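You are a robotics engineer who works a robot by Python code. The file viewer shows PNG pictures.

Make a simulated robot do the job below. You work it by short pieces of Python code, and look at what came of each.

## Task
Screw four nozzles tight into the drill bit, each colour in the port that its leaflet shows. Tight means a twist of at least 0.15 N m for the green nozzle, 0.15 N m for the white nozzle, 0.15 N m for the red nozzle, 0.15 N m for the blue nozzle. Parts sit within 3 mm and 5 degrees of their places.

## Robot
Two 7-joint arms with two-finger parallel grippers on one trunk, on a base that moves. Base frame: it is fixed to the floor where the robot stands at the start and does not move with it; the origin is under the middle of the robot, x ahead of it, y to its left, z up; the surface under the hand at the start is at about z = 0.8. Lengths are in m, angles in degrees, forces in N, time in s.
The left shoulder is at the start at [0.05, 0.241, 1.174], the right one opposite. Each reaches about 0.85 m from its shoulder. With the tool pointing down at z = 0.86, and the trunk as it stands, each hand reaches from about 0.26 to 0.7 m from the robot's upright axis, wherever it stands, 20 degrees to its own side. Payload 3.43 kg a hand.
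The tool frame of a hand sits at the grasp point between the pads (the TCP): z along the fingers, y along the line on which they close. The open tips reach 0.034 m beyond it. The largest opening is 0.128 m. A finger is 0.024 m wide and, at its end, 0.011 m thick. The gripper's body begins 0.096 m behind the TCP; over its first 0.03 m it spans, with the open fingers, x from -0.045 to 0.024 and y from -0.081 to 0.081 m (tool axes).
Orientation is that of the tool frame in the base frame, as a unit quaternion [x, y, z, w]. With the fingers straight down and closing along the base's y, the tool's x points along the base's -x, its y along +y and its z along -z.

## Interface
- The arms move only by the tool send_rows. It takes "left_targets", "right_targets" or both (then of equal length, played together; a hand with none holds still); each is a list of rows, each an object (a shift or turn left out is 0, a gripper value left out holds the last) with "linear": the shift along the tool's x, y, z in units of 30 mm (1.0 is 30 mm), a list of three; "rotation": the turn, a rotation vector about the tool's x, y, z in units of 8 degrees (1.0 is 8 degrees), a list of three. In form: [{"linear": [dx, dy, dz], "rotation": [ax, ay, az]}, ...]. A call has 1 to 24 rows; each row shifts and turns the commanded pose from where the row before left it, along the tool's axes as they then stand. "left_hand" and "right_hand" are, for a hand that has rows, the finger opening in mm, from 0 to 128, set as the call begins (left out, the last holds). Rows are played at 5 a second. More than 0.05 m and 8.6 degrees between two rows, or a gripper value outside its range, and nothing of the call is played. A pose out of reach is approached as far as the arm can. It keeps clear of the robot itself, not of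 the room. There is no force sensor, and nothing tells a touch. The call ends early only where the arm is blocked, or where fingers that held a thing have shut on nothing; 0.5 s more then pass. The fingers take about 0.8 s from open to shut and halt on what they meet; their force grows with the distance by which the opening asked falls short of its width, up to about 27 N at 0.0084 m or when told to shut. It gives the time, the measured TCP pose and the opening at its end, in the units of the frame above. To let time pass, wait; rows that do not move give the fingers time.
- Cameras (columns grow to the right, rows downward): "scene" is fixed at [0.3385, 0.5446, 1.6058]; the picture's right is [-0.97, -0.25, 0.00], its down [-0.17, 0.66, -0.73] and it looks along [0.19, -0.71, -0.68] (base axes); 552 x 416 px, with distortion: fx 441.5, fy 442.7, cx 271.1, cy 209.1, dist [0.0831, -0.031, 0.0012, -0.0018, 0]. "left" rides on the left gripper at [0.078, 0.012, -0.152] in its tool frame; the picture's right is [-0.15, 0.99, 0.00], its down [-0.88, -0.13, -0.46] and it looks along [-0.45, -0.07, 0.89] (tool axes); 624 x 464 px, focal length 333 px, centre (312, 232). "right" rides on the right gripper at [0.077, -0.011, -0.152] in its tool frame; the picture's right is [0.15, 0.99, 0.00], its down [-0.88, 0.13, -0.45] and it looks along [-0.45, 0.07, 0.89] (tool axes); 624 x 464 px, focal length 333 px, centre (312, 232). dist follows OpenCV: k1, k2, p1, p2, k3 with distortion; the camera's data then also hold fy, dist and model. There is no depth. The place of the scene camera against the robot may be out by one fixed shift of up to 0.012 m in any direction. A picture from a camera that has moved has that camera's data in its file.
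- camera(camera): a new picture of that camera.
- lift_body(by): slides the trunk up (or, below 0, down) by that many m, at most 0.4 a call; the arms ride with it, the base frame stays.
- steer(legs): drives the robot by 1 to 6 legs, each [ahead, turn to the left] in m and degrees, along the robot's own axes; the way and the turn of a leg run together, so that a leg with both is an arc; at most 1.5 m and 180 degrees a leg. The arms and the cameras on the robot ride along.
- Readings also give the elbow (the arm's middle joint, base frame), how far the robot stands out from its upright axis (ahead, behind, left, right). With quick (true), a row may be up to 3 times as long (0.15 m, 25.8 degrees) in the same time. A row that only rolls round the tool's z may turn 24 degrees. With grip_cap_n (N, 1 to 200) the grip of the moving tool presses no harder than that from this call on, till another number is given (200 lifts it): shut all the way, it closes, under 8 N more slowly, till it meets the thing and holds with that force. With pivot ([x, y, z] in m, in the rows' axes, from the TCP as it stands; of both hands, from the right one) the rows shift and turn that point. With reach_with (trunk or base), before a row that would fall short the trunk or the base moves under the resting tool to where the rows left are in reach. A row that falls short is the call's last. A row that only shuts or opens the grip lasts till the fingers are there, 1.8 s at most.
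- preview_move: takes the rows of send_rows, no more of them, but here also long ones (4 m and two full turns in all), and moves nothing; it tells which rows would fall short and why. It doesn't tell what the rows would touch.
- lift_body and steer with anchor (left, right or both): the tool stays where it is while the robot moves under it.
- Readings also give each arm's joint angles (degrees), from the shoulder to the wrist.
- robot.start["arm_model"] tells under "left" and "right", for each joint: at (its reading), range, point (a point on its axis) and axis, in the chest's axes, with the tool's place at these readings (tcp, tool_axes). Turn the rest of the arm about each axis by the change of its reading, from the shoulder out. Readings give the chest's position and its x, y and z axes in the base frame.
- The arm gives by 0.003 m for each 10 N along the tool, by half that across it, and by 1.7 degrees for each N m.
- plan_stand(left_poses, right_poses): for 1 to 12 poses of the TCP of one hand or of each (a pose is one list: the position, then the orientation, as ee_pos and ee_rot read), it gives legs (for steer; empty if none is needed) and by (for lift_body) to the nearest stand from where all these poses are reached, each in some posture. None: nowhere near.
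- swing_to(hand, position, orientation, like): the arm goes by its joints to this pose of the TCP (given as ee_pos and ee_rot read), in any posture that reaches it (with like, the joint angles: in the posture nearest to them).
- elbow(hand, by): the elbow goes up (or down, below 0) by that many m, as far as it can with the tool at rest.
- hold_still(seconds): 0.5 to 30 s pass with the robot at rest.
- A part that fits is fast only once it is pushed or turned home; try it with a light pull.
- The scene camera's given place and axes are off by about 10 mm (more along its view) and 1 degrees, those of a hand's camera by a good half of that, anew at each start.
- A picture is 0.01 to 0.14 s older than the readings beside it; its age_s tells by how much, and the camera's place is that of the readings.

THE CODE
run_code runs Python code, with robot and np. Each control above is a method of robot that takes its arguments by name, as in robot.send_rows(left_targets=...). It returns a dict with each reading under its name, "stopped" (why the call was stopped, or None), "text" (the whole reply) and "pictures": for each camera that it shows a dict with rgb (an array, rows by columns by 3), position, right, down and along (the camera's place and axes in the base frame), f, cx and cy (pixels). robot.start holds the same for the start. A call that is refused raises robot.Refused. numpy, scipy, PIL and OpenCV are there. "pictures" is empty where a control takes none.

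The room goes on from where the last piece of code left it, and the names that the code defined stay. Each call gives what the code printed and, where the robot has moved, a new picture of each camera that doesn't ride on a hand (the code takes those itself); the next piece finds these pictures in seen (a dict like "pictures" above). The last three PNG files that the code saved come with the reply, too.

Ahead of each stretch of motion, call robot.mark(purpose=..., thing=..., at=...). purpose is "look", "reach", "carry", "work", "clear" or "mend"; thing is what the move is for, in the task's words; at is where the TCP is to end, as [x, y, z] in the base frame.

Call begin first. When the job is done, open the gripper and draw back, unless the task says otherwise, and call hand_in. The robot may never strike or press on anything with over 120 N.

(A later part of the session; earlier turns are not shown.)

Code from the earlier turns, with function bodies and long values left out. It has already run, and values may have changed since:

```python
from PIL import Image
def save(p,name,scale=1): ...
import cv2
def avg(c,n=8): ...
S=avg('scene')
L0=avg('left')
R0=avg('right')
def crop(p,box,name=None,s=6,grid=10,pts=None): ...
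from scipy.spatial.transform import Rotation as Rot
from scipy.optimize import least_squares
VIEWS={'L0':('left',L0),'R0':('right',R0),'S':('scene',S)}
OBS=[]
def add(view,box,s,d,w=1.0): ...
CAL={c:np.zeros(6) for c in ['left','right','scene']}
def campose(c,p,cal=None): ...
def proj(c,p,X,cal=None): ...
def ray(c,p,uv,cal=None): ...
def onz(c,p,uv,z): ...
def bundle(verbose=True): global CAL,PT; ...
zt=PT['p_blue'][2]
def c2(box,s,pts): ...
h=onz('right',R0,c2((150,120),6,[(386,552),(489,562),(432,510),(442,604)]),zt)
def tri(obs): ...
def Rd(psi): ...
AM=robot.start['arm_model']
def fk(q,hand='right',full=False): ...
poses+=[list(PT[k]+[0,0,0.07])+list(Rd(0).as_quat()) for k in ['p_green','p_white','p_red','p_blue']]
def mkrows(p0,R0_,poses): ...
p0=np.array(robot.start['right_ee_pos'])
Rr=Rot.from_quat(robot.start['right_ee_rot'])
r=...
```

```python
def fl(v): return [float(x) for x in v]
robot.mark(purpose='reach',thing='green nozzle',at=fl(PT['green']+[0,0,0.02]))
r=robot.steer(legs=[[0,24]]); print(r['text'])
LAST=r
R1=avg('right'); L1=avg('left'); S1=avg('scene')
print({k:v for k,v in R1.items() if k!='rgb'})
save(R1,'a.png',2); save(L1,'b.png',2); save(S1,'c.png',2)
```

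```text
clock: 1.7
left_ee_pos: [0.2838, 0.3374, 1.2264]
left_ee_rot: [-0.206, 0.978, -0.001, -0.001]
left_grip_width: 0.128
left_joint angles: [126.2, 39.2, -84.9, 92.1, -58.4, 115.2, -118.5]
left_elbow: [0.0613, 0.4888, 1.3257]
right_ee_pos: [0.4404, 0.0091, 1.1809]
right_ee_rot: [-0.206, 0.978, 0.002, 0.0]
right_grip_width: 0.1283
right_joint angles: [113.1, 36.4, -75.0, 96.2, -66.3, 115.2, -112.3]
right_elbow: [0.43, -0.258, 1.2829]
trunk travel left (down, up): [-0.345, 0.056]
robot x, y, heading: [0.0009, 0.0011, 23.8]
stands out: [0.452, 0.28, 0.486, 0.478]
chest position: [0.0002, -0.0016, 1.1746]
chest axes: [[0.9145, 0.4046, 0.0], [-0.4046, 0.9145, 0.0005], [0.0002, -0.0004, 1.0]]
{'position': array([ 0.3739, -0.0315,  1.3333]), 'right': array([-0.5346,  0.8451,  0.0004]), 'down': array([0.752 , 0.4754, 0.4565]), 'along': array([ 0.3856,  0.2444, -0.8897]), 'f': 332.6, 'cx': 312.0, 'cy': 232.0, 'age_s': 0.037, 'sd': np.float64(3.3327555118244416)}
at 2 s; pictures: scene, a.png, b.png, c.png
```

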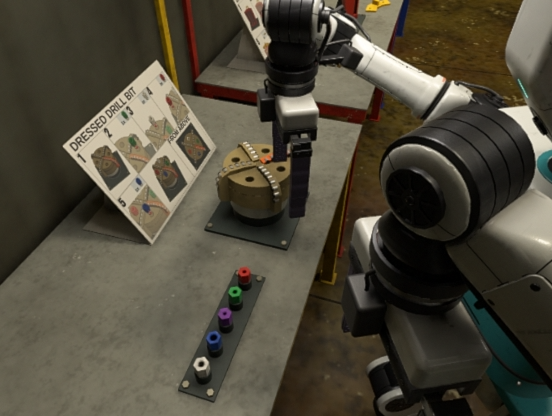

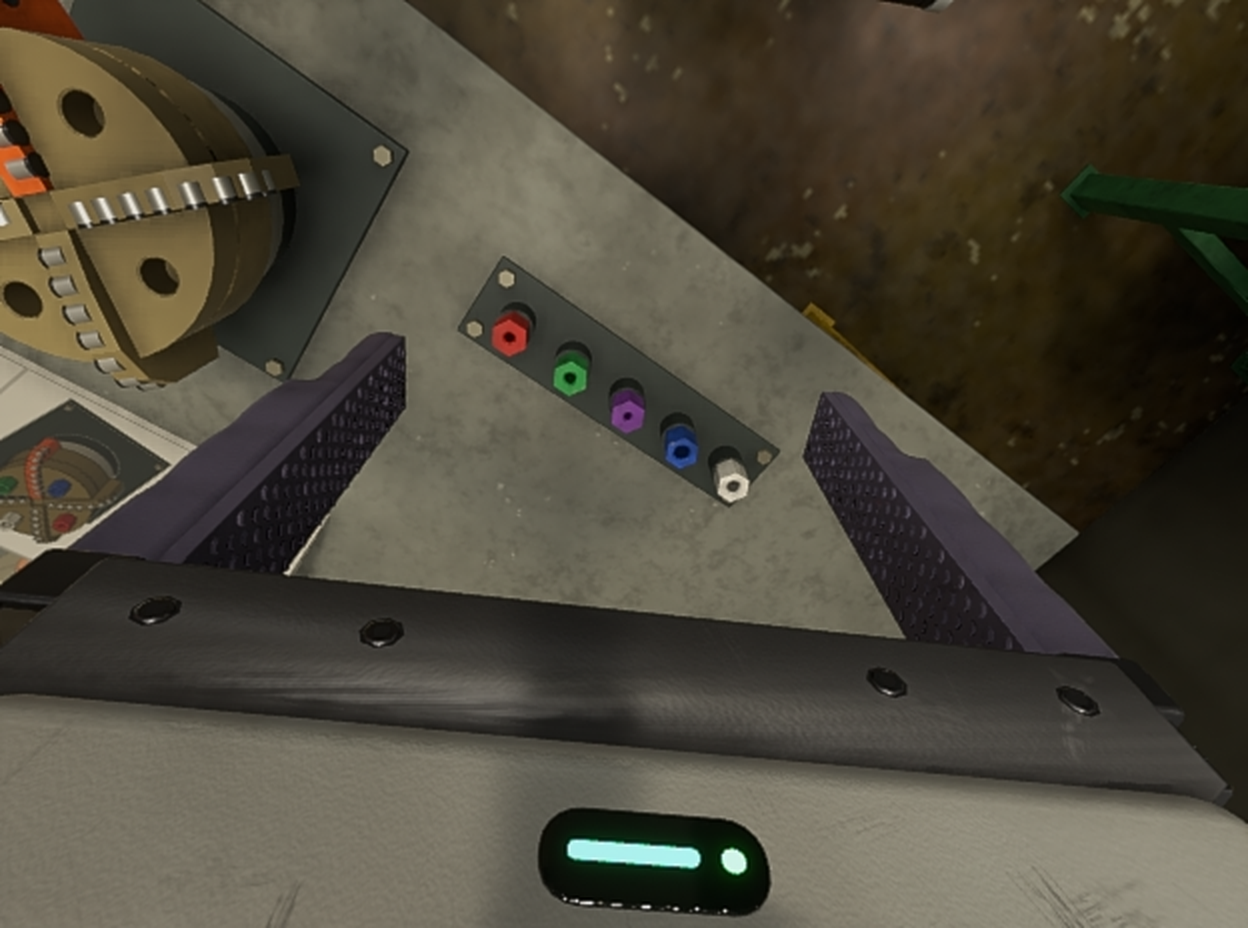

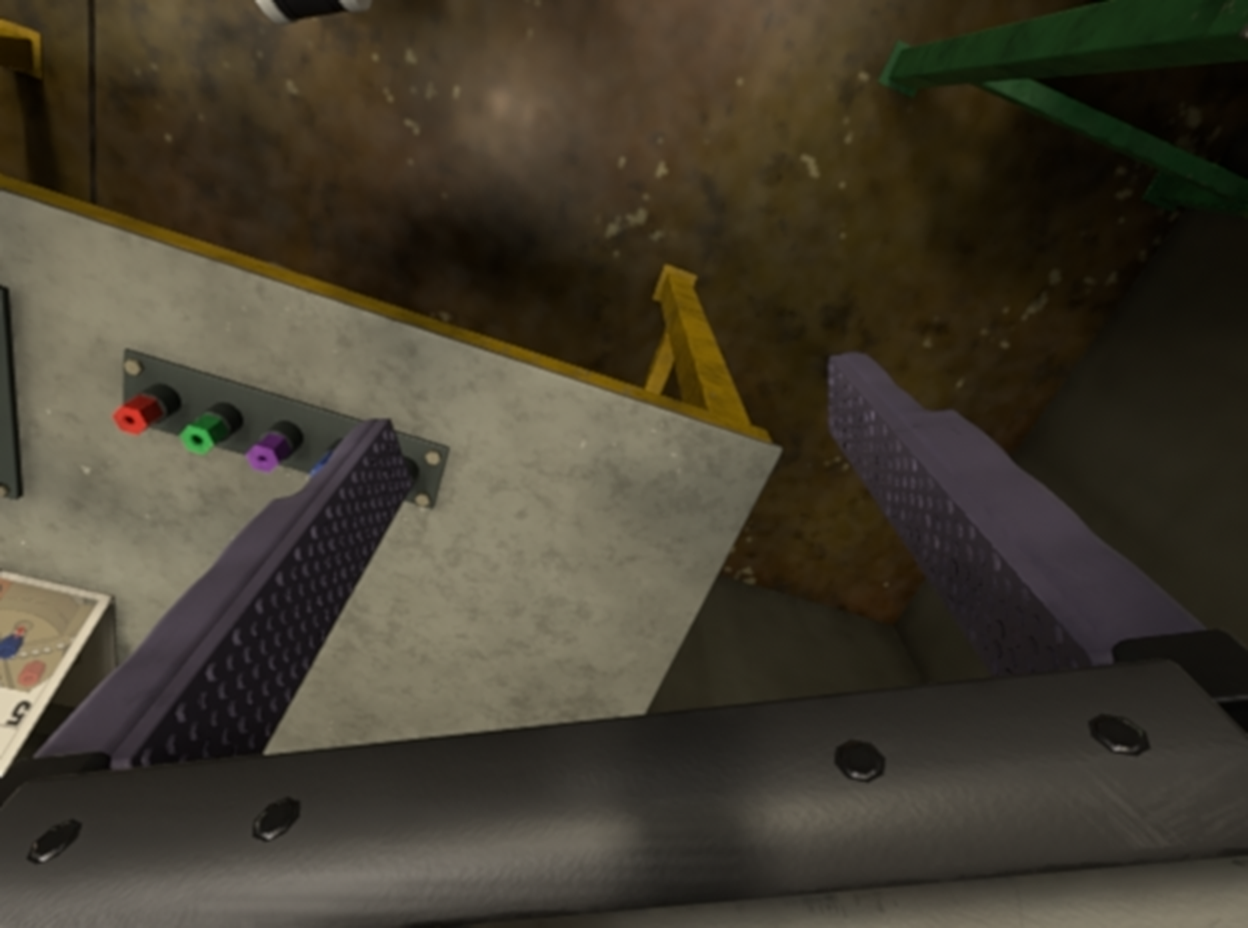

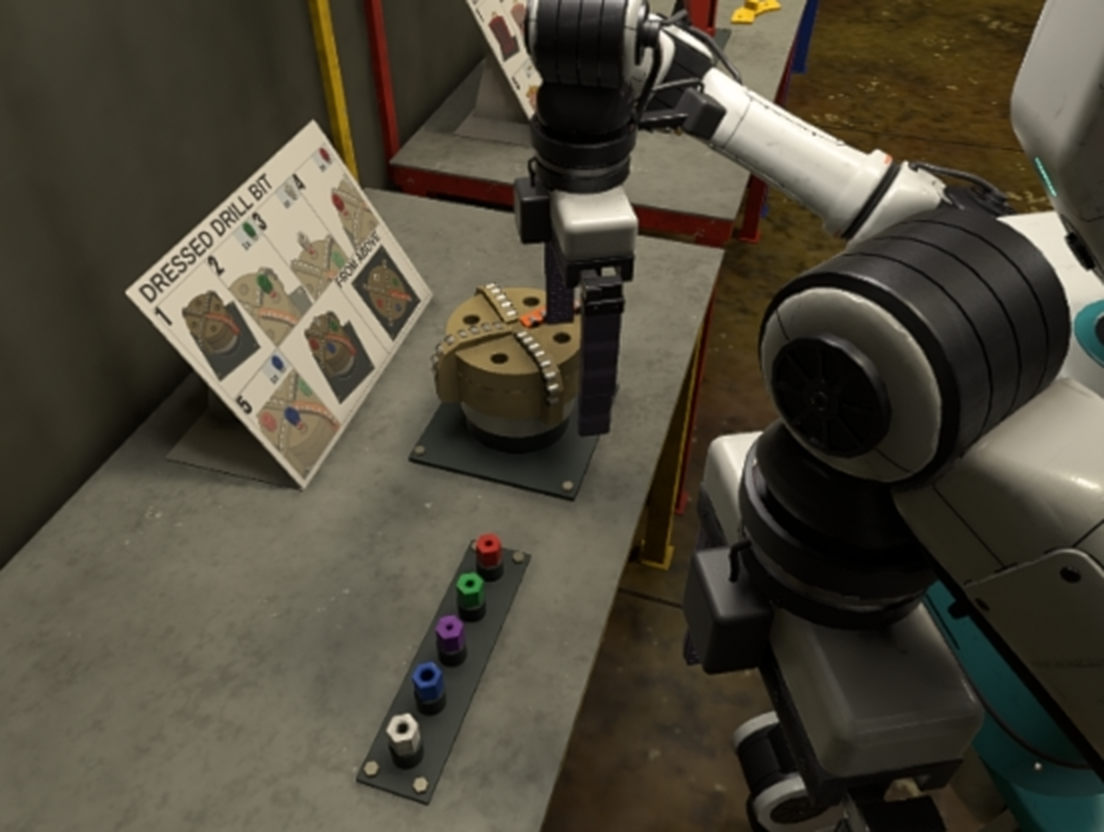

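```python
from scipy.ndimage import map_coordinates, gaussian_filter
from scipy.optimize import minimize
VIEWS.update({'R1':('right',R1),'L1':('left',L1),'S1':('scene',S1)})
def sample(c,p,X,ch=None):
    if 'val' not in p: p['val']=p['rgb'].astype(float).max(2)
    uv=proj(c,p,X.reshape(-1,3))
    return map_coordinates(p['val'] if ch is None else ch,[uv[:,1],uv[:,0]],order=1,mode='nearest').reshape(X.shape[:-1])
def rect(c,p,C,half=0.025,n=200,ax=None):
    g=np.linspace(-half,half,n); a,b=np.meshgrid(g,g)
    ex,ey=ax if ax is not None else (np.array([0,-1,0]),np.array([-1,0,0]))
    X=C+a[...,None]*ex+b[...,None]*ey; uv=proj(c,p,X.reshape(-1,3)).reshape(n,n,2).astype(np.float32)
    return cv2.remap(p['rgb'],uv[...,0],uv[...,1],cv2.INTER_CUBIC)
def fitcircle(c,p,C,r0,sign,search=0.005):
    # sign +1: dark inside
    o,_=campose(c,p); px=np.linalg.norm(C-o)/p['f']; d=0.8*px
    th=np.linspace(0,2*np.pi,48,endpoint=False); U=np.c_[np.cos(th),np.sin(th),0*th]
    g=np.arange(-search,search+1e-9,0.0005); G=np.array([[a,b,0] for a in g for b in g])+C
    sc=(sign*(sample(c,p,G[:,None]+U*(r0+d))-sample(c,p,G[:,None]+U*max(r0-d,0.0005))))
    sc=(np.sign(sc)*np.sqrt(np.abs(sc))).mean(1); C=G[sc.argmax()]; r=r0
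    for it in range(3):
        t=np.linspace(-min(2*px,r*.9),2*px,25); I=sign*sample(c,p,C+U[:,None]*(r+t)[None,:,None])
        D=np.clip(np.diff(I,axis=1),0,None)**2; tm=(t[1:]+t[:-1])/2; e=r+(D*tm).sum(1)/(D.sum(1)+1e-9); con=I[:,-1]-I[:,0]
        ok=con>max(8,0.3*np.median(con))
        if ok.sum()<10: return C,r,9,0
        Q=C+U*e[:,None]
        s=least_squares(lambda x:(np.linalg.norm(Q[ok,:2]-x[:2],axis=1)-x[2])/px,np.r_[C[:2],r],loss='soft_l1',f_scale=0.15)
        C=np.r_[s.x[:2],C[2]]; r=s.x[2]
    return C,r,np.sqrt(np.mean(s.fun**2)),ok.mean()
PT['rb_fr']=PT['rb_nr']+PT['rb_fl']-PT['rb_nl']
RAD=dict(green=.0048,red=.004,purple=.0033,blue=.0068,white=.0056)
def detect(v,names=None,search=0.005,skip=(),show='det.png'):
    c,p=VIEWS[v]; tiles=[]; H_,W_=p['rgb'].shape[:2]
    OBS[:]=[o for o in OBS if o[0]!=v]
    for k in (names or sorted(PT)):
        if k in skip: continue
        uv=proj(c,p,PT[k])
        if not(8<uv[0]<W_-8 and 8<uv[1]<H_-8): continue
        r0,sg=(RAD[k],1) if k in RAD else ((0.0106,1) if k.startswith('p_') else (0.0065,-1))
        C,r,rms,fr=fitcircle(c,p,PT[k],r0,sg,search)
        good=rms<0.33 and fr>0.85 and abs(r-r0)<0.0013
        if good: OBS.append((v,k,proj(c,p,C),1.0))
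        t=rect(c,p,C,0.02,160).copy(); cv2.circle(t,(80,80),int(r/0.02*80),(0,255,255) if good else (255,0,0),1)
        cv2.putText(t,f'{v} {k} {r*1e3:.1f}',(2,12),0,0.4,(255,255,0)); cv2.putText(t,'%.1f %.1f %.2f'%(*(C-PT[k])[:2]*1e3,rms),(2,154),0,0.4,(255,255,0)); tiles.append(t)
    return tiles
def sheet(tiles,name,n=9):
    tiles=tiles+[np.zeros_like(tiles[0])]*(-len(tiles)%n)
    Image.fromarray(np.vstack([np.hstack(tiles[i:i+n]) for i in range(0,len(tiles),n)])).save(name)
OBS0=list(OBS); OBS[:]=[]
T=[]
for v in ['L0','R0','L1','R1','S1']: T+=detect(v)
sheet(T,'det.png'); bundle()
```

```text
cost 31.83917202349179 138
left [ 1.9662 -4.8742  8.1999] [-0.2549  0.2602 -0.0559]
right [-3.8474  1.3136 -7.3943] [-0.0692  1.0343  0.5815]
scene [ 5.6403 -5.7594 -5.0761] [-0.9478  0.3184  0.2683]
bb_fl [ 0.6765 -0.1751  0.8081] [4.8472 2.9844 5.0548]
bb_nl [ 0.48   -0.1624  0.8081] [3.3267 2.2271 5.0382]
bb_nr [ 0.4662 -0.3588  0.8079] [3.4202 3.2298 5.0585]
blue [0.5477 0.1418 0.8509] [3.781  2.1856 4.5963]
green [0.5403 0.032  0.8509] [3.6766 2.0175 4.5944]
p_blue [ 0.5141 -0.2646  0.9505] [3.4326 2.7119 4.016 ]
p_green [ 0.5685 -0.3259  0.9505] [3.9516 3.4437 4.0219]
p_red [ 0.5765 -0.2101  0.9505] [3.8166 2.6725 4.0055]
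p_white [ 0.6308 -0.2724  0.9504] [4.2469 3.1233 4.0181]
purple [0.5439 0.0865 0.851 ] [3.7301 2.0632 4.5926]
rb_fl [0.578  0.2191 0.807 ] [4.1729 2.5737 4.9003]
rb_fr [ 0.56   -0.0495  0.8069] [3.8807 2.1649 4.9017]
rb_nl [0.5292 0.2222 0.807 ] [3.8062 2.4171 4.8986]
rb_nr [ 0.5104 -0.0461  0.8069] [3.5029 1.9679 4.8963]
red [ 0.5366 -0.0232  0.8507] [3.6293 2.0285 4.5937]
white [0.5514 0.1966 0.851 ] [3.8553 2.3659 4.602 ]
at 2 s; pictures: det.png
```

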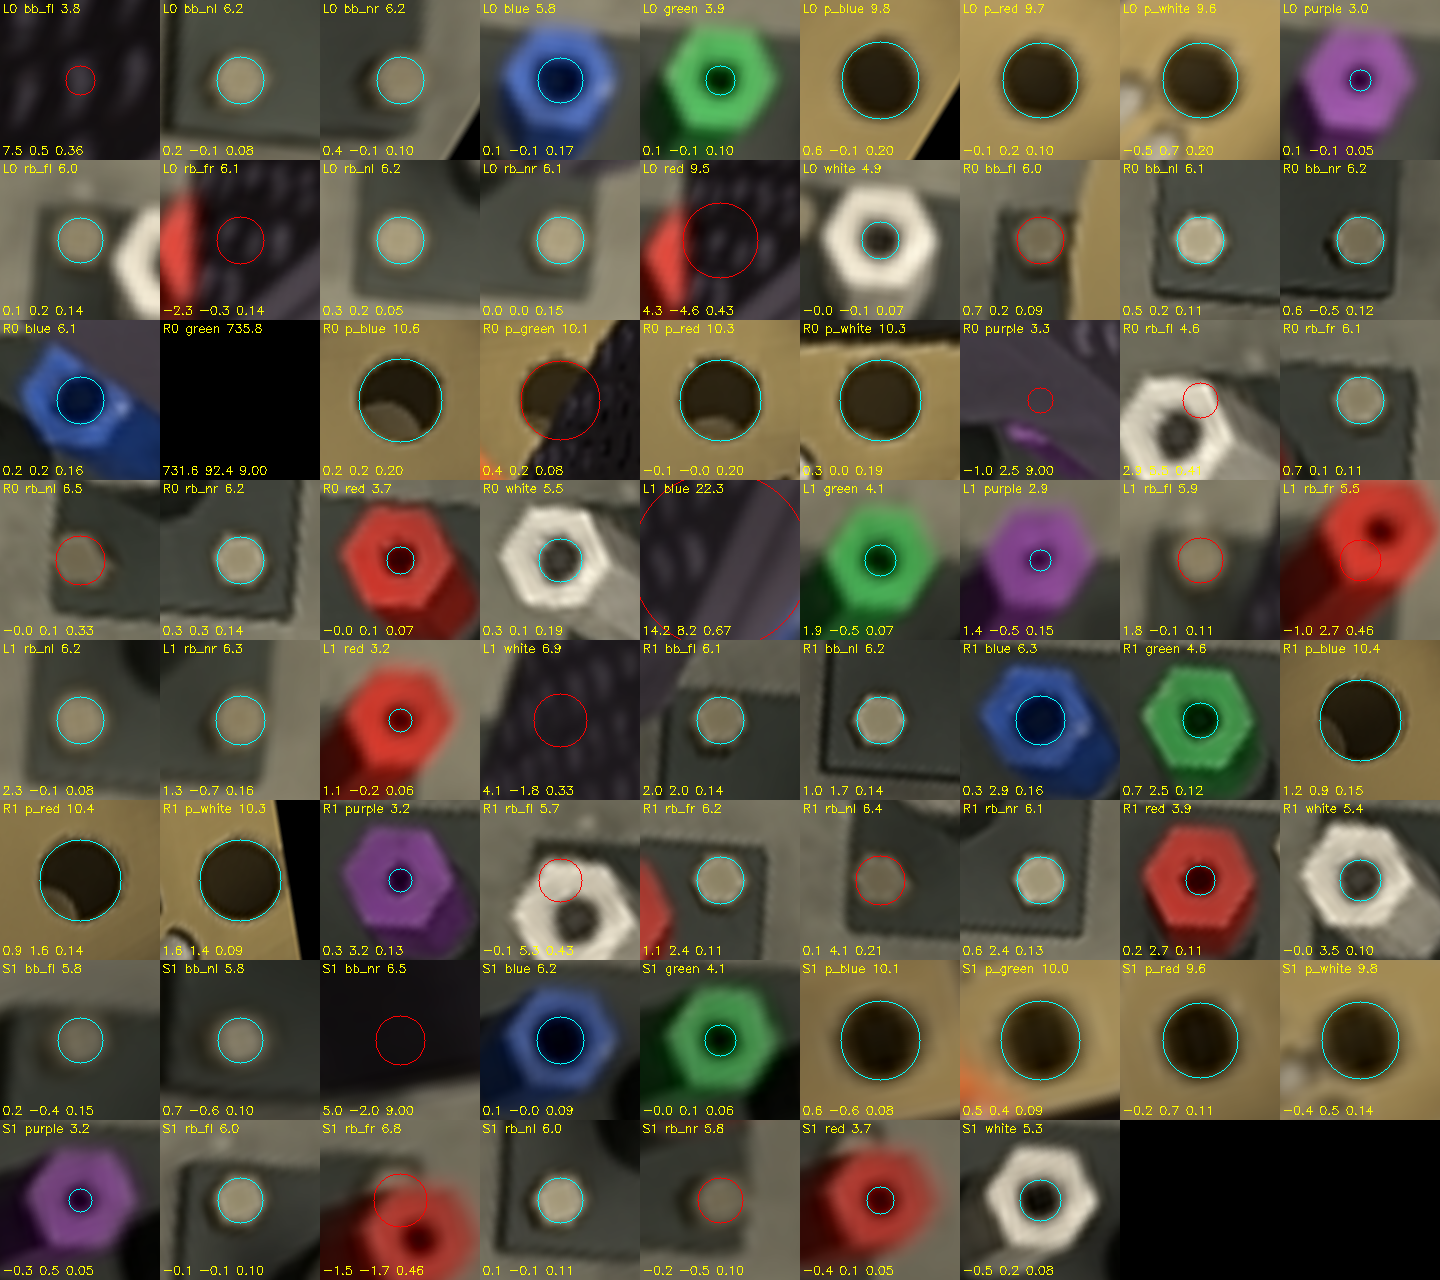

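```python
def toolpose(r,hand='right'): return np.array(r[hand+'_ee_pos']),Rot.from_quat(r[hand+'_ee_rot'])
for rr,pp,h in [(robot.start,R0,'right'),(LAST,R1,'right'),(robot.start,L0,'left'),(LAST,L1,'left')]:
    p,R=toolpose(rr,h); Rc=np.array([pp['right'],pp['down'],pp['along']]).T
    print(R.inv().apply(pp['position']-p), (R.inv()*Rot.from_matrix(Rc)).as_rotvec(degrees=True))
p,R=toolpose(LAST)
tips=np.array([[x,y,z] for x in (-.012,.012) for y in (-.064,.064) for z in (0.034,0.02,0,-0.02,-0.04)])
uv=proj('right',R1,p+R.apply(tips))
crop(R1,(60,155,215,295),'a.png',7,pts=uv); crop(R1,(390,185,545,335),'b.png',7,pts=uv)
rr=robot.camera(camera='right'); print(rr['text'])
```

```text
[ 0.0773 -0.0098 -0.1519] [-22.2452 -19.4692  80.1395]
[ 0.0771 -0.0097 -0.1525] [-22.1932 -19.3814  79.7972]
[ 0.0763  0.0111 -0.1527] [-20.0755 -23.2222  96.3268]
[ 0.0779  0.01   -0.1527] [-20.2921 -23.2254  96.4122]
taken
at 2 s; pictures: a.png, b.png
```

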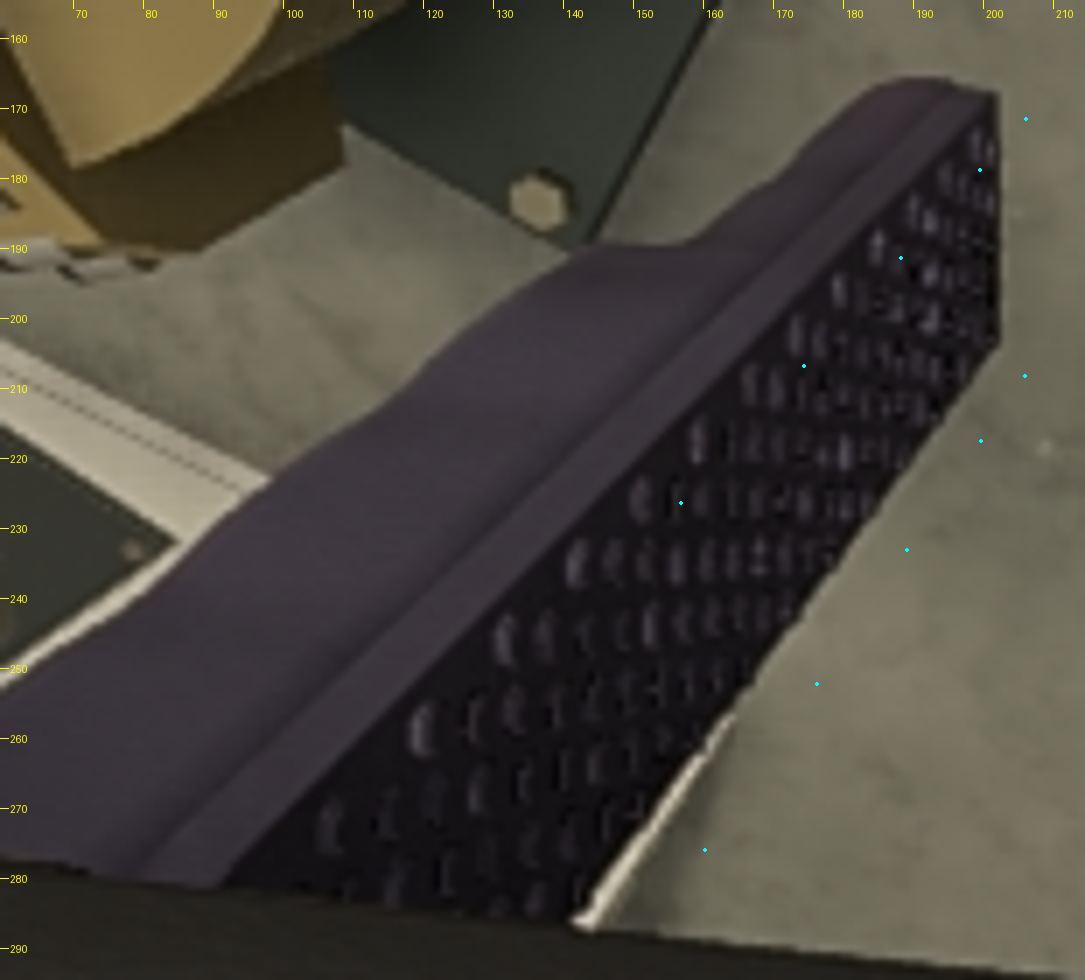

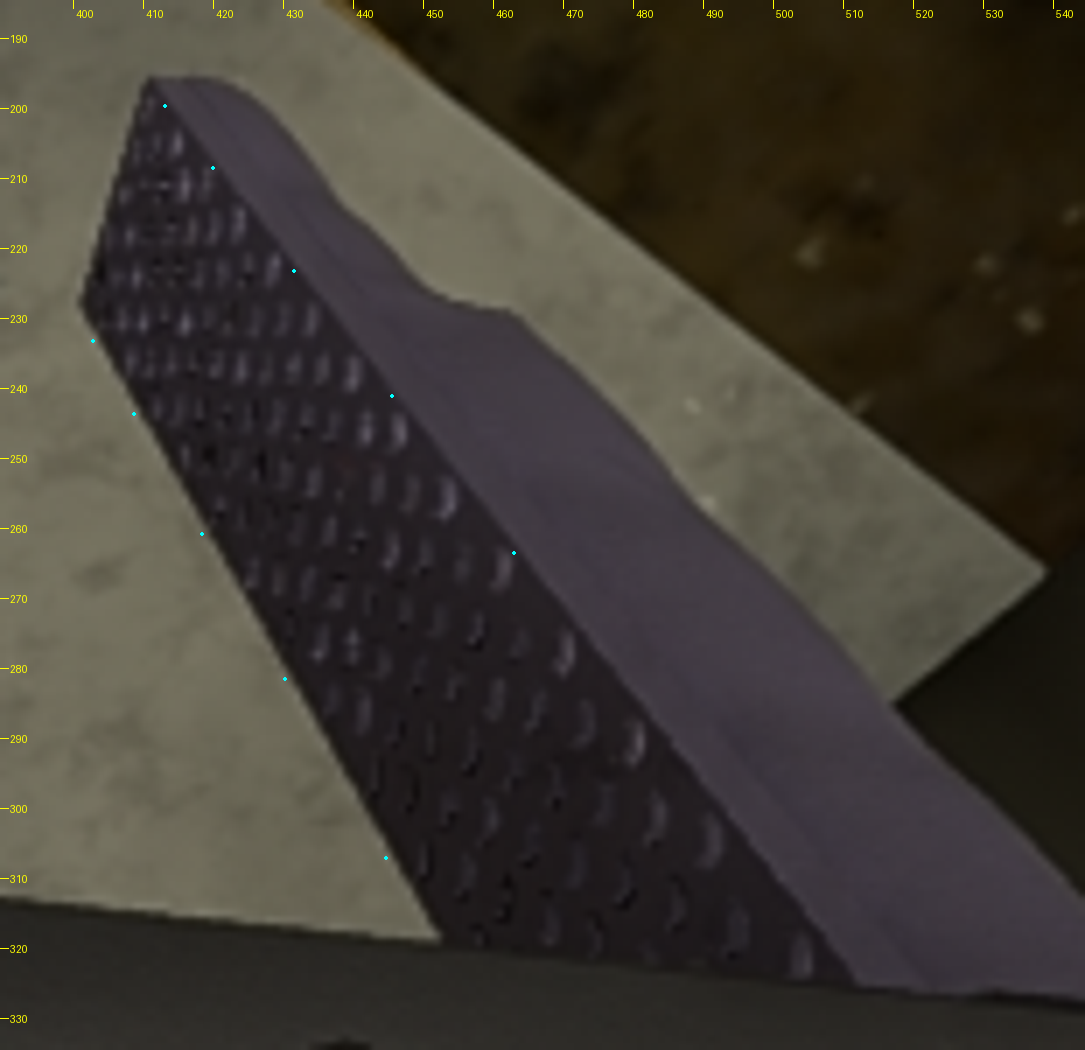

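```python
READ={'R0':toolpose(robot.start),'R1':toolpose(LAST),'L0':toolpose(robot.start,'left'),'L1':toolpose(LAST,'left')}
TIPC=[((1,-1),c2((60,155),7,(998,92))),((-1,-1),c2((60,155),7,(1001,345))),((1,1),c2((390,185),7,(149,77))),((-1,1),c2((390,185),7,(79,303)))]
TIPE=[((1,-1),c2((60,155),7,(216,888))),((-1,-1),c2((60,155),7,(572,918))),((1,1),c2((390,185),7,(855,984))),((-1,1),c2((390,185),7,(443,938)))]
SPEC={'right':np.array([.077,-.011,-.152]),'left':np.array([.078,.012,-.152])}
def rawpose(p):
    if 'raw' not in p: p['raw']=(np.array(p['position']),Rot.from_matrix(np.array([p['right'],p['down'],p['along']]).T))
    return p['raw']
def comp(A,e): return A[0]+A[1].apply(e[:3]),A[1]*Rot.from_rotvec(e[3:6])
def mul(A,B): return A[0]+A[1].apply(B[0]),A[1]*B[1]
def inv(A): return -A[1].inv().apply(A[0]),A[1].inv()
def dif(A,B): D=mul(inv(A),B); return np.r_[D[0],D[1].as_rotvec()]
M0={'right':mul(inv(READ['R0']),rawpose(R0)),'left':mul(inv(READ['L0']),rawpose(L0))}
def campose(c,p,cal=None):
    if 'pose' in p: return p['pose'][0],p['pose'][1].as_matrix()
    A=comp(rawpose(p),CAL[c]); return A[0],A[1].as_matrix()
def pj(p,A,X): return proj(None,{**{k:p[k] for k in ('f','fy','cx','cy','dist') if k in p},'pose':A},X)
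EXTRA=[]
def bundle(verbose=True,sp_=0.0005,sr_=0.08):
    global CAL,PT,MT,MN,TV
    names=sorted({o[1] for o in OBS}); cams=['left','right','scene']; vs=[v for v in READ if any(o[0]==v for o in OBS)]
    keys=[('cal',c,6) for c in cams]+[('mn',c,6) for c in cams[:2]]+[('v',v,6) for v in vs]+[('pt',n,3) for n in names]+[('fg','',7)]
    x0=np.concatenate([PT[k] if t=='pt' else (CAL[k] if t=='cal' else np.zeros(n)) for t,k,n in keys])
    def un(x):
        d={};i=0
        for t,k,n in keys: d.setdefault(t,{})[k]=x[i:i+n]; i+=n
        return d
    byv={}
    for o in OBS: byv.setdefault(o[0],[]).append(o)
    def f(x,fin=False):
        d=un(x); r=[]; pt=d['pt']; mn={c:comp(M0[c],d['mn'][c]) for c in M0}; mt={c:comp(mn[c],d['cal'][c]) for c in M0}; tv={}
        for v,os_ in byv.items():
            c,p=VIEWS[v]
            if c=='scene': A=comp(rawpose(p),d['cal'][c])
            else:
                T=comp(READ[v],d['v'][v]); A=mul(T,mt[c]); tv[v]=T
                e=dif(mul(T,mn[c]),rawpose(p))
                r+=[d['v'][v][:3]/0.0006,d['v'][v][3:]/np.radians(.13),e[:3]/sp_,e[3:]/np.radians(sr_)]
                if fin and verbose: print(v,'read err',d['v'][v][:3]*1e3,np.degrees(d['v'][v][3:]),'cam err',e[:3]*1e3,np.degrees(e[3:]))
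            e=(pj(p,A,np.array([pt[o[1]] for o in os_]))-np.array([o[2] for o in os_]))
            r.append((e*np.array([o[3] for o in os_])[:,None]).ravel()/0.15)
            if fin:
                p['pose']=A
                for o,ee in zip(os_,e):
                    if np.abs(ee).max()>0.5: print('res',v,o[1],ee)
        for c in cams:
            s=1 if c=='scene' else .55
            r+=[d['cal'][c][:3]/(np.array([.006,.006,.01])*s),d['cal'][c][3:]/np.radians(.7*s)]
        for c in M0: r.append((mn[c][0]-SPEC[c])/0.0003)
        fg=d['fg']['']; r.append(fg/np.array([.0007,.0003,.0005,1,1,1,1]))
        X=[[sx*(.012+fg[0]),sy*(.064+fg[1]),.034+fg[2]] for (sx,sy),_ in TIPC]+[[sx*(.012+fg[0]),sy*(.064+fg[1]),-.06+fg[3+i]] for i,((sx,sy),_) in enumerate(TIPE)]
        e=pj(R0,mt['right'],np.array(X))-np.array([u for _,u in TIPC+TIPE]); r.append(e.ravel()/0.5)
        if fin and verbose: print('tips',np.round(e.ravel(),1),fg[:3]*1e3)
        for grp in (['green','purple','blue','white','red'],[n for n in names if n.startswith('p_')],[n for n in names if n.startswith('rb_')],[n for n in names if n.startswith('bb_')]):
            z=np.array([pt[n][2] for n in grp]); r.append((z-z.mean())/0.0001)
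        return (mn,mt,tv) if fin else np.concatenate(r)
    s=least_squares(f,x0,x_scale=0.001,loss='soft_l1',f_scale=2.5); d=un(s.x); CAL=d['cal']; PT.update(d['pt']); MN,MT,TV=f(s.x,True)
    sp=un(np.sqrt(np.diag(np.linalg.inv(s.jac.T@s.jac))))
    if verbose:
        print('cost',s.cost,len(s.fun),len(s.x))
        for c in cams: print(c,CAL[c][:3]*1e3,np.degrees(CAL[c][3:]))
    for n in names:
        if n[:3] not in('rb_','bb_'): print(n,PT[n],sp['pt'][n]*1e3)
bundle()
```

```text
L0 read err [-0.7944 -0.4825 -0.252 ] [ 0.0111  0.0876 -0.0181] cam err [-0.0826  0.5746  0.0694] [ 0.05    0.0203 -0.035 ]
R0 read err [ 0.2246  0.784  -0.2705] [-0.017  -0.0074  0.0921] cam err [ 0.0542 -0.2014  0.3391] [-0.0114 -0.1045  0.0538]
L1 read err [ 0.1061 -0.5646 -0.2689] [-0.1539  0.0226 -0.0395] cam err [-0.6874  0.2029 -0.2017] [-0.0302 -0.0297  0.0388]
R1 read err [0.0201 0.0634 0.0802] [ 0.1397  0.0221 -0.0539] cam err [ 0.6721  0.194  -0.4329] [ 0.005   0.0735 -0.0798]
tips [ 0.   0.2 -0.2 -0.5 -0.2  0.   0.2  0.2 -0.1 -0.1  0.2  0.2  0.1 -0.1 -0.1  0.1] [-0.5836  0.036   0.027 ]
cost 30.365607598062134 215 109
left [ 3.1374 -5.5338  5.8526] [-0.4888  0.2156 -0.0852]
right [ 0.2996  4.9402 -6.5063] [0.1447 0.6647 0.6049]
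scene [ 3.5114 -2.4624 -8.7951] [-0.6713  0.4464  0.47  ]
blue [0.549  0.142  0.8519] [1.4063 1.285  2.4422]
green [0.5415 0.0324 0.8519] [1.3364 0.9282 2.4423]
p_blue [ 0.513  -0.2611  0.9562] [1.2128 0.8647 2.0702]
p_green [ 0.5668 -0.3228  0.9562] [1.5406 1.3073 2.0716]
p_red [ 0.5749 -0.2072  0.9561] [1.3952 0.7592 2.0685]
p_white [ 0.6287 -0.2692  0.9562] [1.6613 0.9891 2.071 ]
purple [0.5452 0.0869 0.8519] [1.3667 1.0834 2.4415]
red [ 0.5375 -0.0225  0.8519] [1.3147 0.7992 2.4417]
white [0.5528 0.1968 0.8519] [1.4572 1.4922 2.4435]
at 2 s; pictures: none, as the robot has not moved
```

```python
def hexangle(c,p,C,af=0.026):
    o,_=campose(c,p); px=np.linalg.norm(C-o)/p['f']; best=[]
    A=np.arange(-30,30,0.5); chs=[p['rgb'][...,i].astype(float) for i in range(3)]
    for a in A:
        th=np.radians(a+60*np.arange(6)); n=np.c_[np.cos(th),np.sin(th),0*th]; t=np.c_[-np.sin(th),np.cos(th),0*th]
        s=np.linspace(-.0065,.0065,14); X=C+n[:,None]*af/2+t[:,None]*s[None,:,None]
        D=sum((sample(c,p,X+n[:,None]*.7*px,ch)-sample(c,p,X-n[:,None]*.7*px,ch))**2 for ch in chs)
        best.append(np.sqrt(D).mean())
    return A[int(np.argmax(best))]
for k in ['green','white','red','blue']: print(k,[hexangle(*VIEWS[v],PT[k]) for v in ['L0','R1','S1']])
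def yaw(R): y=R.apply([0,1,0]); return np.degrees(np.arctan2(-y[0],y[1]))
CMD={'p':TV['R1'][0].copy(),'psi':yaw(TV['R1'][1])}; print(CMD)
LOG=[]
def play(ps,psis,grip=None,quiet=False,**kw):
    global LAST
    rows=mkrows(CMD['p'],Rd(CMD['psi']),[(p,Rd(a)) for p,a in zip(ps,psis)])
    for r_ in rows: r_['rotation'][0]=0.0; r_['rotation'][1]=0.0; r_['linear']=[round(x,6) for x in r_['linear']]
    if grip is not None: kw['right_hand']=grip
    r=robot.send_rows(right_targets=rows,**kw); LAST=r
    CMD['p']=np.array(ps[-1],float); CMD['psi']=float(psis[-1])
    p,R=toolpose(r); e=(R*Rd(CMD['psi']).inv()).as_rotvec(degrees=True)
    LOG.append((dict(CMD),r))
    if not quiet or r['stopped']: print('t',r['clock'],'cmd',CMD['p'],round(CMD['psi'],1),'err mm',np.round((p-CMD['p'])*1e3,1),'deg',np.round(e,2),'w',r['right_grip_width'],'q',r['right_joint angles'],'chest z',r['chest position'][2],'stopped',r['stopped'])
    if r['stopped'] or 'short' in r['text']: print(r['text'])
    return r
def ease(n):
    t=np.linspace(0,1,401); v=np.minimum(1,np.minimum(t,1-t)/0.3); v=np.sin(v*np.pi/2); s=np.cumsum(v); s-=s[0]; s/=s[-1]
    return np.interp(np.arange(1,n+1)/n,t,s)
def plan(p1,psi1=None,via=(),step=0.038,n=None,astep=20):
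    from scipy.special import comb
    psi1=CMD['psi'] if psi1 is None else psi1
    C=np.array([CMD['p'],*via,p1]); k=len(C)-1; t=np.linspace(0,1,400)[:,None]
    B=sum(comb(k,i)*t**i*(1-t)**(k-i)*C[i] for i in range(k+1)); s=np.r_[0,np.cumsum(np.linalg.norm(np.diff(B,axis=0),axis=1))]+np.arange(400)*1e-12
    n=n or int(max(2,np.ceil(1.28*s[-1]/step),np.ceil(1.28*abs(psi1-CMD['psi'])/astep)))
    u=ease(n); return np.array([np.interp(u*s[-1],s,B[:,i]) for i in range(3)]).T, CMD['psi']+(psi1-CMD['psi'])*u
def go(p1,psi1=None,via=(),grip=None,step=0.038,n=None,astep=20,**kw):
    return play(*plan(p1,psi1,via,step,n,astep),grip=grip,**kw)
def snap(v,n=6):
    p=avg('right',n); VIEWS[v]=('right',p); READ[v]=toolpose(LAST); p['cmd']=dict(CMD); return p
robot.mark(purpose='reach',thing='green nozzle',at=fl(PT['green']+[0,0,0.02]))
r=go(PT['green']+[0,0,0.054],26,via=[PT['green']+[0,0,0.17]],grip=44)
print(r['pictures'].keys())
R2=snap('R2'); save(R2,'a.png',2)
sheet(detect('R2'),'det.png'); bundle()
```

```text
green [np.float64(-5.0), np.float64(-4.0), np.float64(-4.5)]
white [np.float64(-2.0), np.float64(-4.0), np.float64(-4.0)]
red [np.float64(-7.5), np.float64(-4.0), np.float64(-7.5)]
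blue [np.float64(-5.0), np.float64(-5.0), np.float64(-4.5)]
{'p': array([0.4404, 0.0092, 1.1808]), 'psi': np.float64(23.84307354121186)}
t 4.3 cmd [0.5415 0.0324 0.9059] 26.0 err mm [-0.2  0.5 -1.7] deg [ 0.16 -0.2  -0.1 ] w 0.0439 q [92.8, 36.6, -100.1, 89.2, -87.7, 81.5, -129.8] chest z 1.1742 stopped None
dict_keys([])
L0 read err [-0.7937 -0.4829 -0.2617] [ 0.0119  0.0891 -0.0145] cam err [-0.0898  0.5665  0.0782] [ 0.0492  0.023  -0.0383]
R0 read err [ 0.2081  0.6422 -0.2779] [-0.0109 -0.0412  0.1388] cam err [ 0.0384 -0.1708  0.3371] [-0.0103 -0.1087  0.0405]
L1 read err [ 0.1051 -0.5641 -0.2593] [-0.155   0.0213 -0.0431] cam err [-0.6799  0.2097 -0.2108] [-0.0285 -0.0323  0.0408]
R1 read err [-0.037  -0.0416  0.0776] [ 0.1538 -0.017  -0.0151] cam err [ 0.6133  0.1989 -0.46  ] [ 0.0102  0.0734 -0.0821]
R2 read err [-0.1722  0.4604 -0.0699] [ 0.0173  0.1291 -0.0648] cam err [0.2078 0.1461 0.0512] [-0.0056  0.0038  0.0135]
tips [ 0.1  0.3 -0.2 -0.5 -0.2  0.   0.2  0.2 -0.1 -0.1  0.2  0.2  0.1 -0.1 -0.1  0.1] [-0.59    0.0249  0.0294]
cost 34.772896180005006 237 115
left [ 3.2552 -5.5392  5.8572] [-0.5186  0.2109 -0.0542]
right [ 0.2312  4.9223 -6.5116] [0.1302 0.6309 0.6284]
scene [ 3.1887 -2.8193 -9.4262] [-0.6908  0.4582  0.5115]
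blue [0.5495 0.142  0.8515] [0.6642 0.5928 1.3158]
green [0.5416 0.0323 0.8515] [0.6091 0.4784 1.3127]
p_blue [ 0.5131 -0.2614  0.956 ] [0.7708 0.5616 1.3187]
p_green [ 0.5669 -0.3232  0.9559] [1.0119 0.9901 1.3217]
p_red [ 0.5751 -0.2075  0.9559] [0.7737 0.5163 1.3174]
p_white [ 0.6289 -0.2697  0.956 ] [0.9151 0.6256 1.3209]
purple [0.5456 0.0868 0.8515] [0.6399 0.538  1.3151]
red [ 0.5379 -0.0226  0.8515] [0.6113 0.4612 1.3143]
white [0.5535 0.1969 0.8515] [0.6952 0.6712 1.3109]
at 4 s; pictures: scene, a.png, det.png
```

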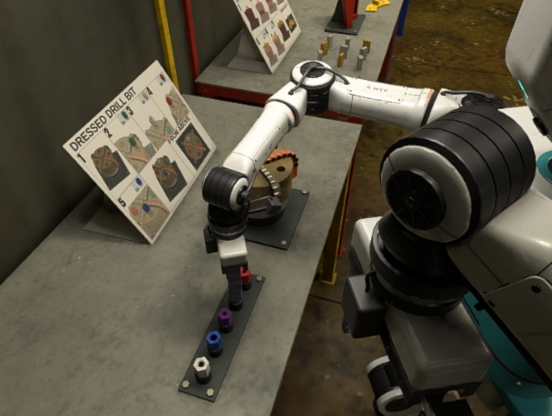

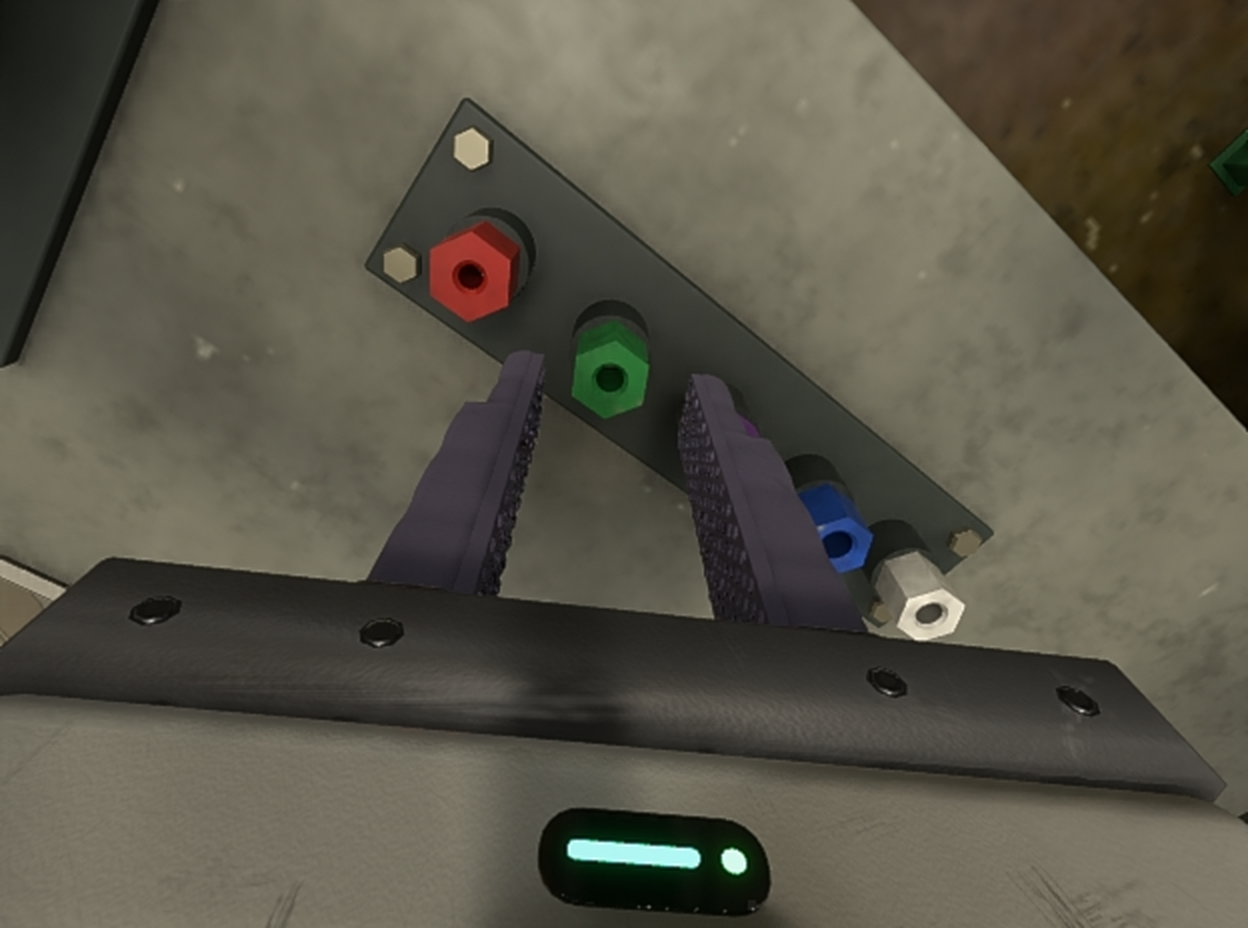

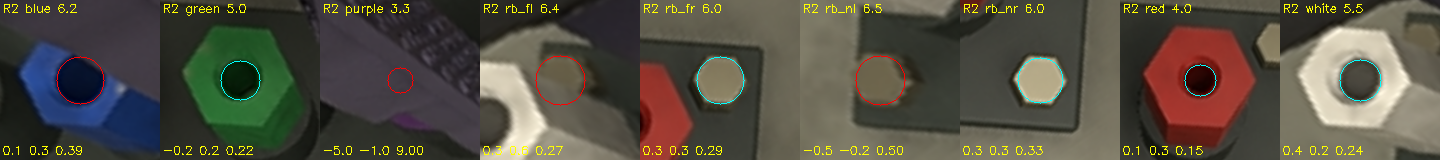

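```python
def fithex(p,C,a0,af0=0.026,fixaf=False,edges=range(6),w=2.5):
    c=None; o,_=campose(c,p); px=np.linalg.norm(C-o)/p['f']; chs=[p['rgb'][...,i].astype(float) for i in range(3)]
    x=np.r_[C[:2],np.radians(a0),af0]
    for it in range(4):
        Q=[];K=[];W=[]
        for k in edges:
            th=x[2]+k*np.pi/3; n=np.array([np.cos(th),np.sin(th),0]); t=np.array([-np.sin(th),np.cos(th),0])
            tt=np.linspace(-1,1,31)*px*(w if it<2 else 1.5); tm=(tt[1:]+tt[:-1])/2
            for s in np.linspace(-.0058,.0058,9):
                B=np.r_[x[:2],C[2]]+n*x[3]/2+t*s; X=B+n*tt[:,None]
                D=sum(np.diff(sample(c,p,X,ch))**2 for ch in chs)
                Q.append(B+n*(D*tm).sum()/(D.sum()+1e-9));K.append(k);W.append(min(1,np.sqrt(D).sum()/25))
        Q=np.array(Q);K=np.array(K);W=np.array(W)
        def f(y):
            th=y[2]+K*np.pi/3
            return np.r_[W*((Q[:,0]-y[0])*np.cos(th)+(Q[:,1]-y[1])*np.sin(th)-y[3]/2)/px,(y[3]-af0)/px*(30 if fixaf else .01)]
        s_=least_squares(f,x,loss='soft_l1',f_scale=.2,x_scale=[1e-3,1e-3,.05,1e-3]); x=s_.x
    return np.r_[x[:2],C[2]],np.degrees(x[2]),x[3],np.sqrt(np.mean(s_.fun**2))
def hexpts(C,a,af=0.026,dz=0):
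    th=np.radians(a+30+60*np.arange(6)); return C+np.c_[np.cos(th),np.sin(th),0*th]*af/np.sqrt(3)+[0,0,dz]
pts=[]
for k in ['green','red','white']:
    for v in ['R2','R1','S1']:
        C,a,af,rms=fithex(VIEWS[v][1],PT[k],-4); print(k,v,C,round(a,1),round(af*1e3,2),round(rms,2))
        if v=='R2':
            pts+=[hexpts(C,a,af),hexpts(C,a,af,-0.024)]
            print('   tool',inv(TV['R2'])[0]+TV['R2'][1].inv().apply(C))
print(TV['R2'][0],yaw(TV['R2'][1]))
crop(R2,(200,95,345,220),'a.png',8,pts=proj('right',R2,np.vstack(pts)))
crop(R2,(385,220,500,330),'b.png',8,pts=proj('right',R2,np.vstack(pts)))
```

```text
green R2 [0.5425 0.0328 0.8515] -4.2 24.46 0.11
   tool [-0.0007 -0.0011  0.0528]
green R1 [0.5425 0.0325 0.8515] -3.4 24.71 0.11
green S1 [0.5421 0.0316 0.8515] -4.6 24.85 0.11
red R2 [ 0.5386 -0.0226  0.8515] -4.0 24.62 0.09
   tool [ 0.027  -0.0492  0.0527]
red R1 [ 0.5386 -0.0224  0.8515] -4.2 24.91 0.07
red S1 [ 0.5384 -0.0231  0.8515] -8.3 24.71 0.14
white R2 [0.5541 0.1984 0.8515] -3.8 24.56 0.16
   tool [-0.0837  0.1427  0.0531]
white R1 [0.5543 0.1977 0.8515] -4.1 24.93 0.16
white S1 [0.5538 0.1964 0.8515] -5.2 24.85 0.1
[0.5413 0.0334 0.9043] 25.96820073002584
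at 4 s; pictures: a.png, b.png
```

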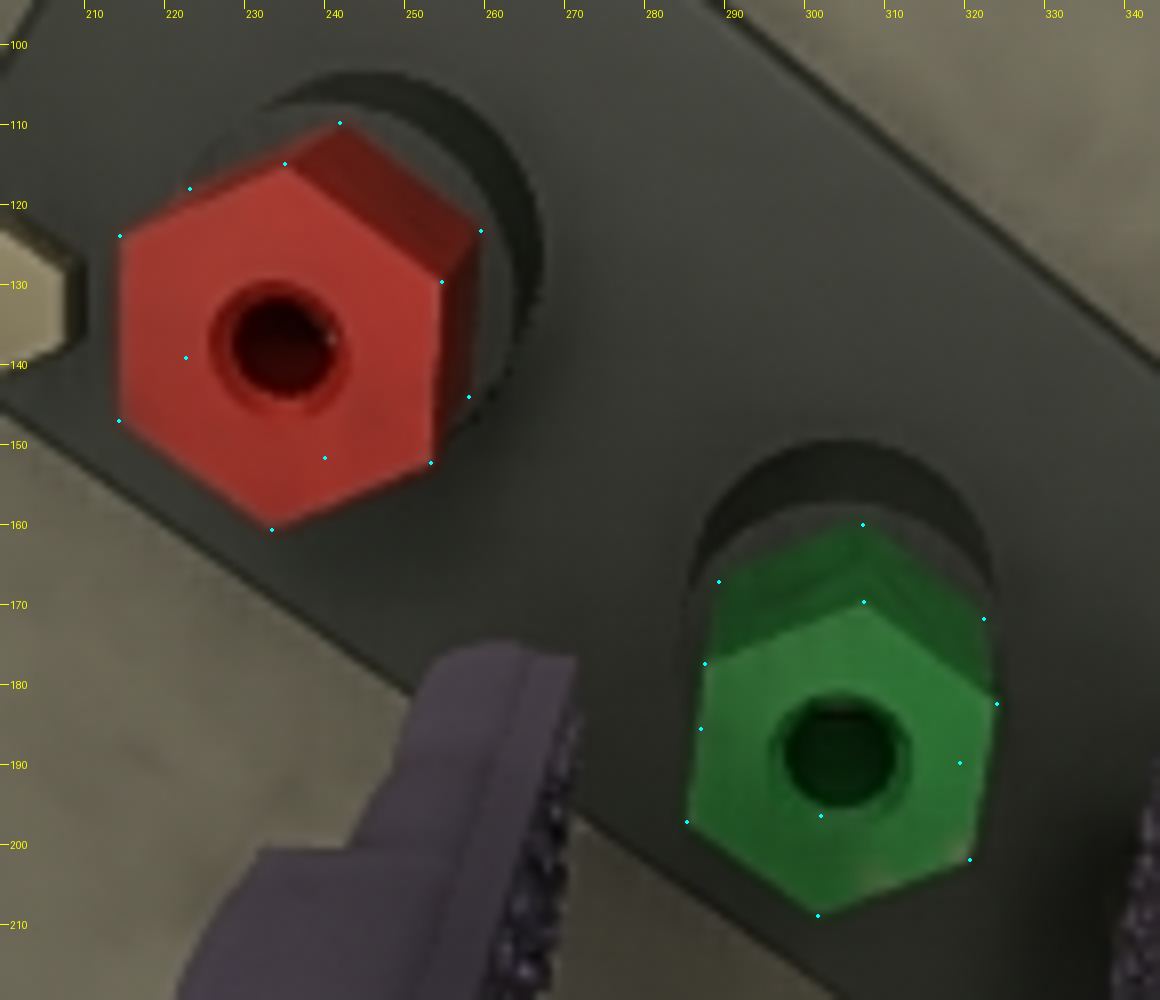

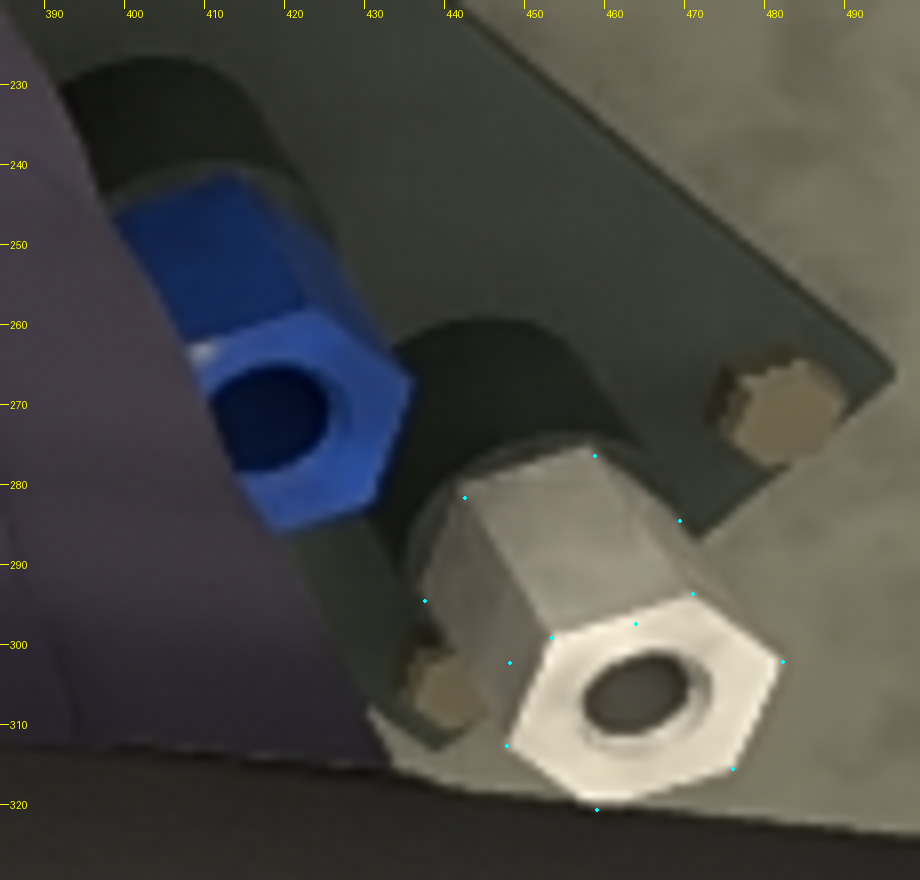

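```python
for i,o in enumerate(OBS):
    if o[1] in RAD:
        p=VIEWS[o[0]][1]; C,a,af,rms=fithex(p,PT[o[1]]+[0,0,.001],-4,0.0246)
        if rms<0.25 and abs(af-.0246)<.001: OBS[i]=(o[0],o[1],proj(None,p,C),1.0)
        else: OBS[i]=(o[0],o[1],o[2],0.1); print('weak',o[:2],rms,af)
bundle(False)
def intool(T,X): return T[1].inv().apply(X-T[0])
t=intool(TV['R2'],PT['green']); print('green in tool',t,TV['R2'][0])
assert np.abs(t[:2]).max()<0.003 and abs(t[2]-0.052)<0.004
ZT=0.019  # tool z of the nozzle's top face in the grip
tgt=CMD['p']+Rd(CMD['psi']).apply(t-[0,0,ZT])
robot.mark(purpose='reach',thing='green nozzle',at=fl(tgt))
go(tgt,25.9,n=4)
Ra=snap('R3')
play([CMD['p']],[CMD['psi']],grip=0)
Rb=snap('R4')
Image.fromarray(np.hstack([np.array(crop(p,(250,140,370,260),s=6)) for p in (Ra,Rb)])).save('a.png')
```

```text
weak ('R0', 'blue') 0.4361938595854824 0.02050030374339998
res R0 blue [0.2621 0.5986]
blue [0.5499 0.142  0.8529] [0.6686 0.592  1.3116]
green [0.542  0.0323 0.8529] [0.6071 0.4747 1.3087]
p_blue [ 0.5129 -0.2613  0.9566] [0.7706 0.5653 1.3175]
p_green [ 0.5667 -0.3232  0.9566] [1.0122 0.9937 1.3206]
p_red [ 0.5749 -0.2075  0.9565] [0.7744 0.5184 1.3164]
p_white [ 0.6286 -0.2696  0.9566] [0.9158 0.6279 1.3198]
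purple [0.5459 0.087  0.8529] [0.6382 0.5335 1.3111]
red [ 0.5382 -0.0226  0.8528] [0.6105 0.4592 1.3105]
white [0.5538 0.1968 0.8529] [0.694  0.6667 1.3071]
green in tool [-0.0001 -0.0012  0.0513] [0.5412 0.0332 0.9042]
t 5.3 cmd [0.5422 0.0313 0.8735] 25.9 err mm [ 0.4  2.1 -0.4] deg [ 0.03 -0.11 -0.02] w 0.0439 q [89.6, 36.3, -101.3, 88.4, -90.1, 78.4, -129.8] chest z 1.1742 stopped None
t 6.1 cmd [0.5422 0.0313 0.8735] 25.9 err mm [ 0.4  2.2 -0.3] deg [ 0.03 -0.11 -0.02] w 0.0233 q [89.6, 36.3, -101.3, 88.5, -90.2, 78.4, -129.8] chest z 1.1742 stopped None
at 6 s; pictures: scene, a.png
```

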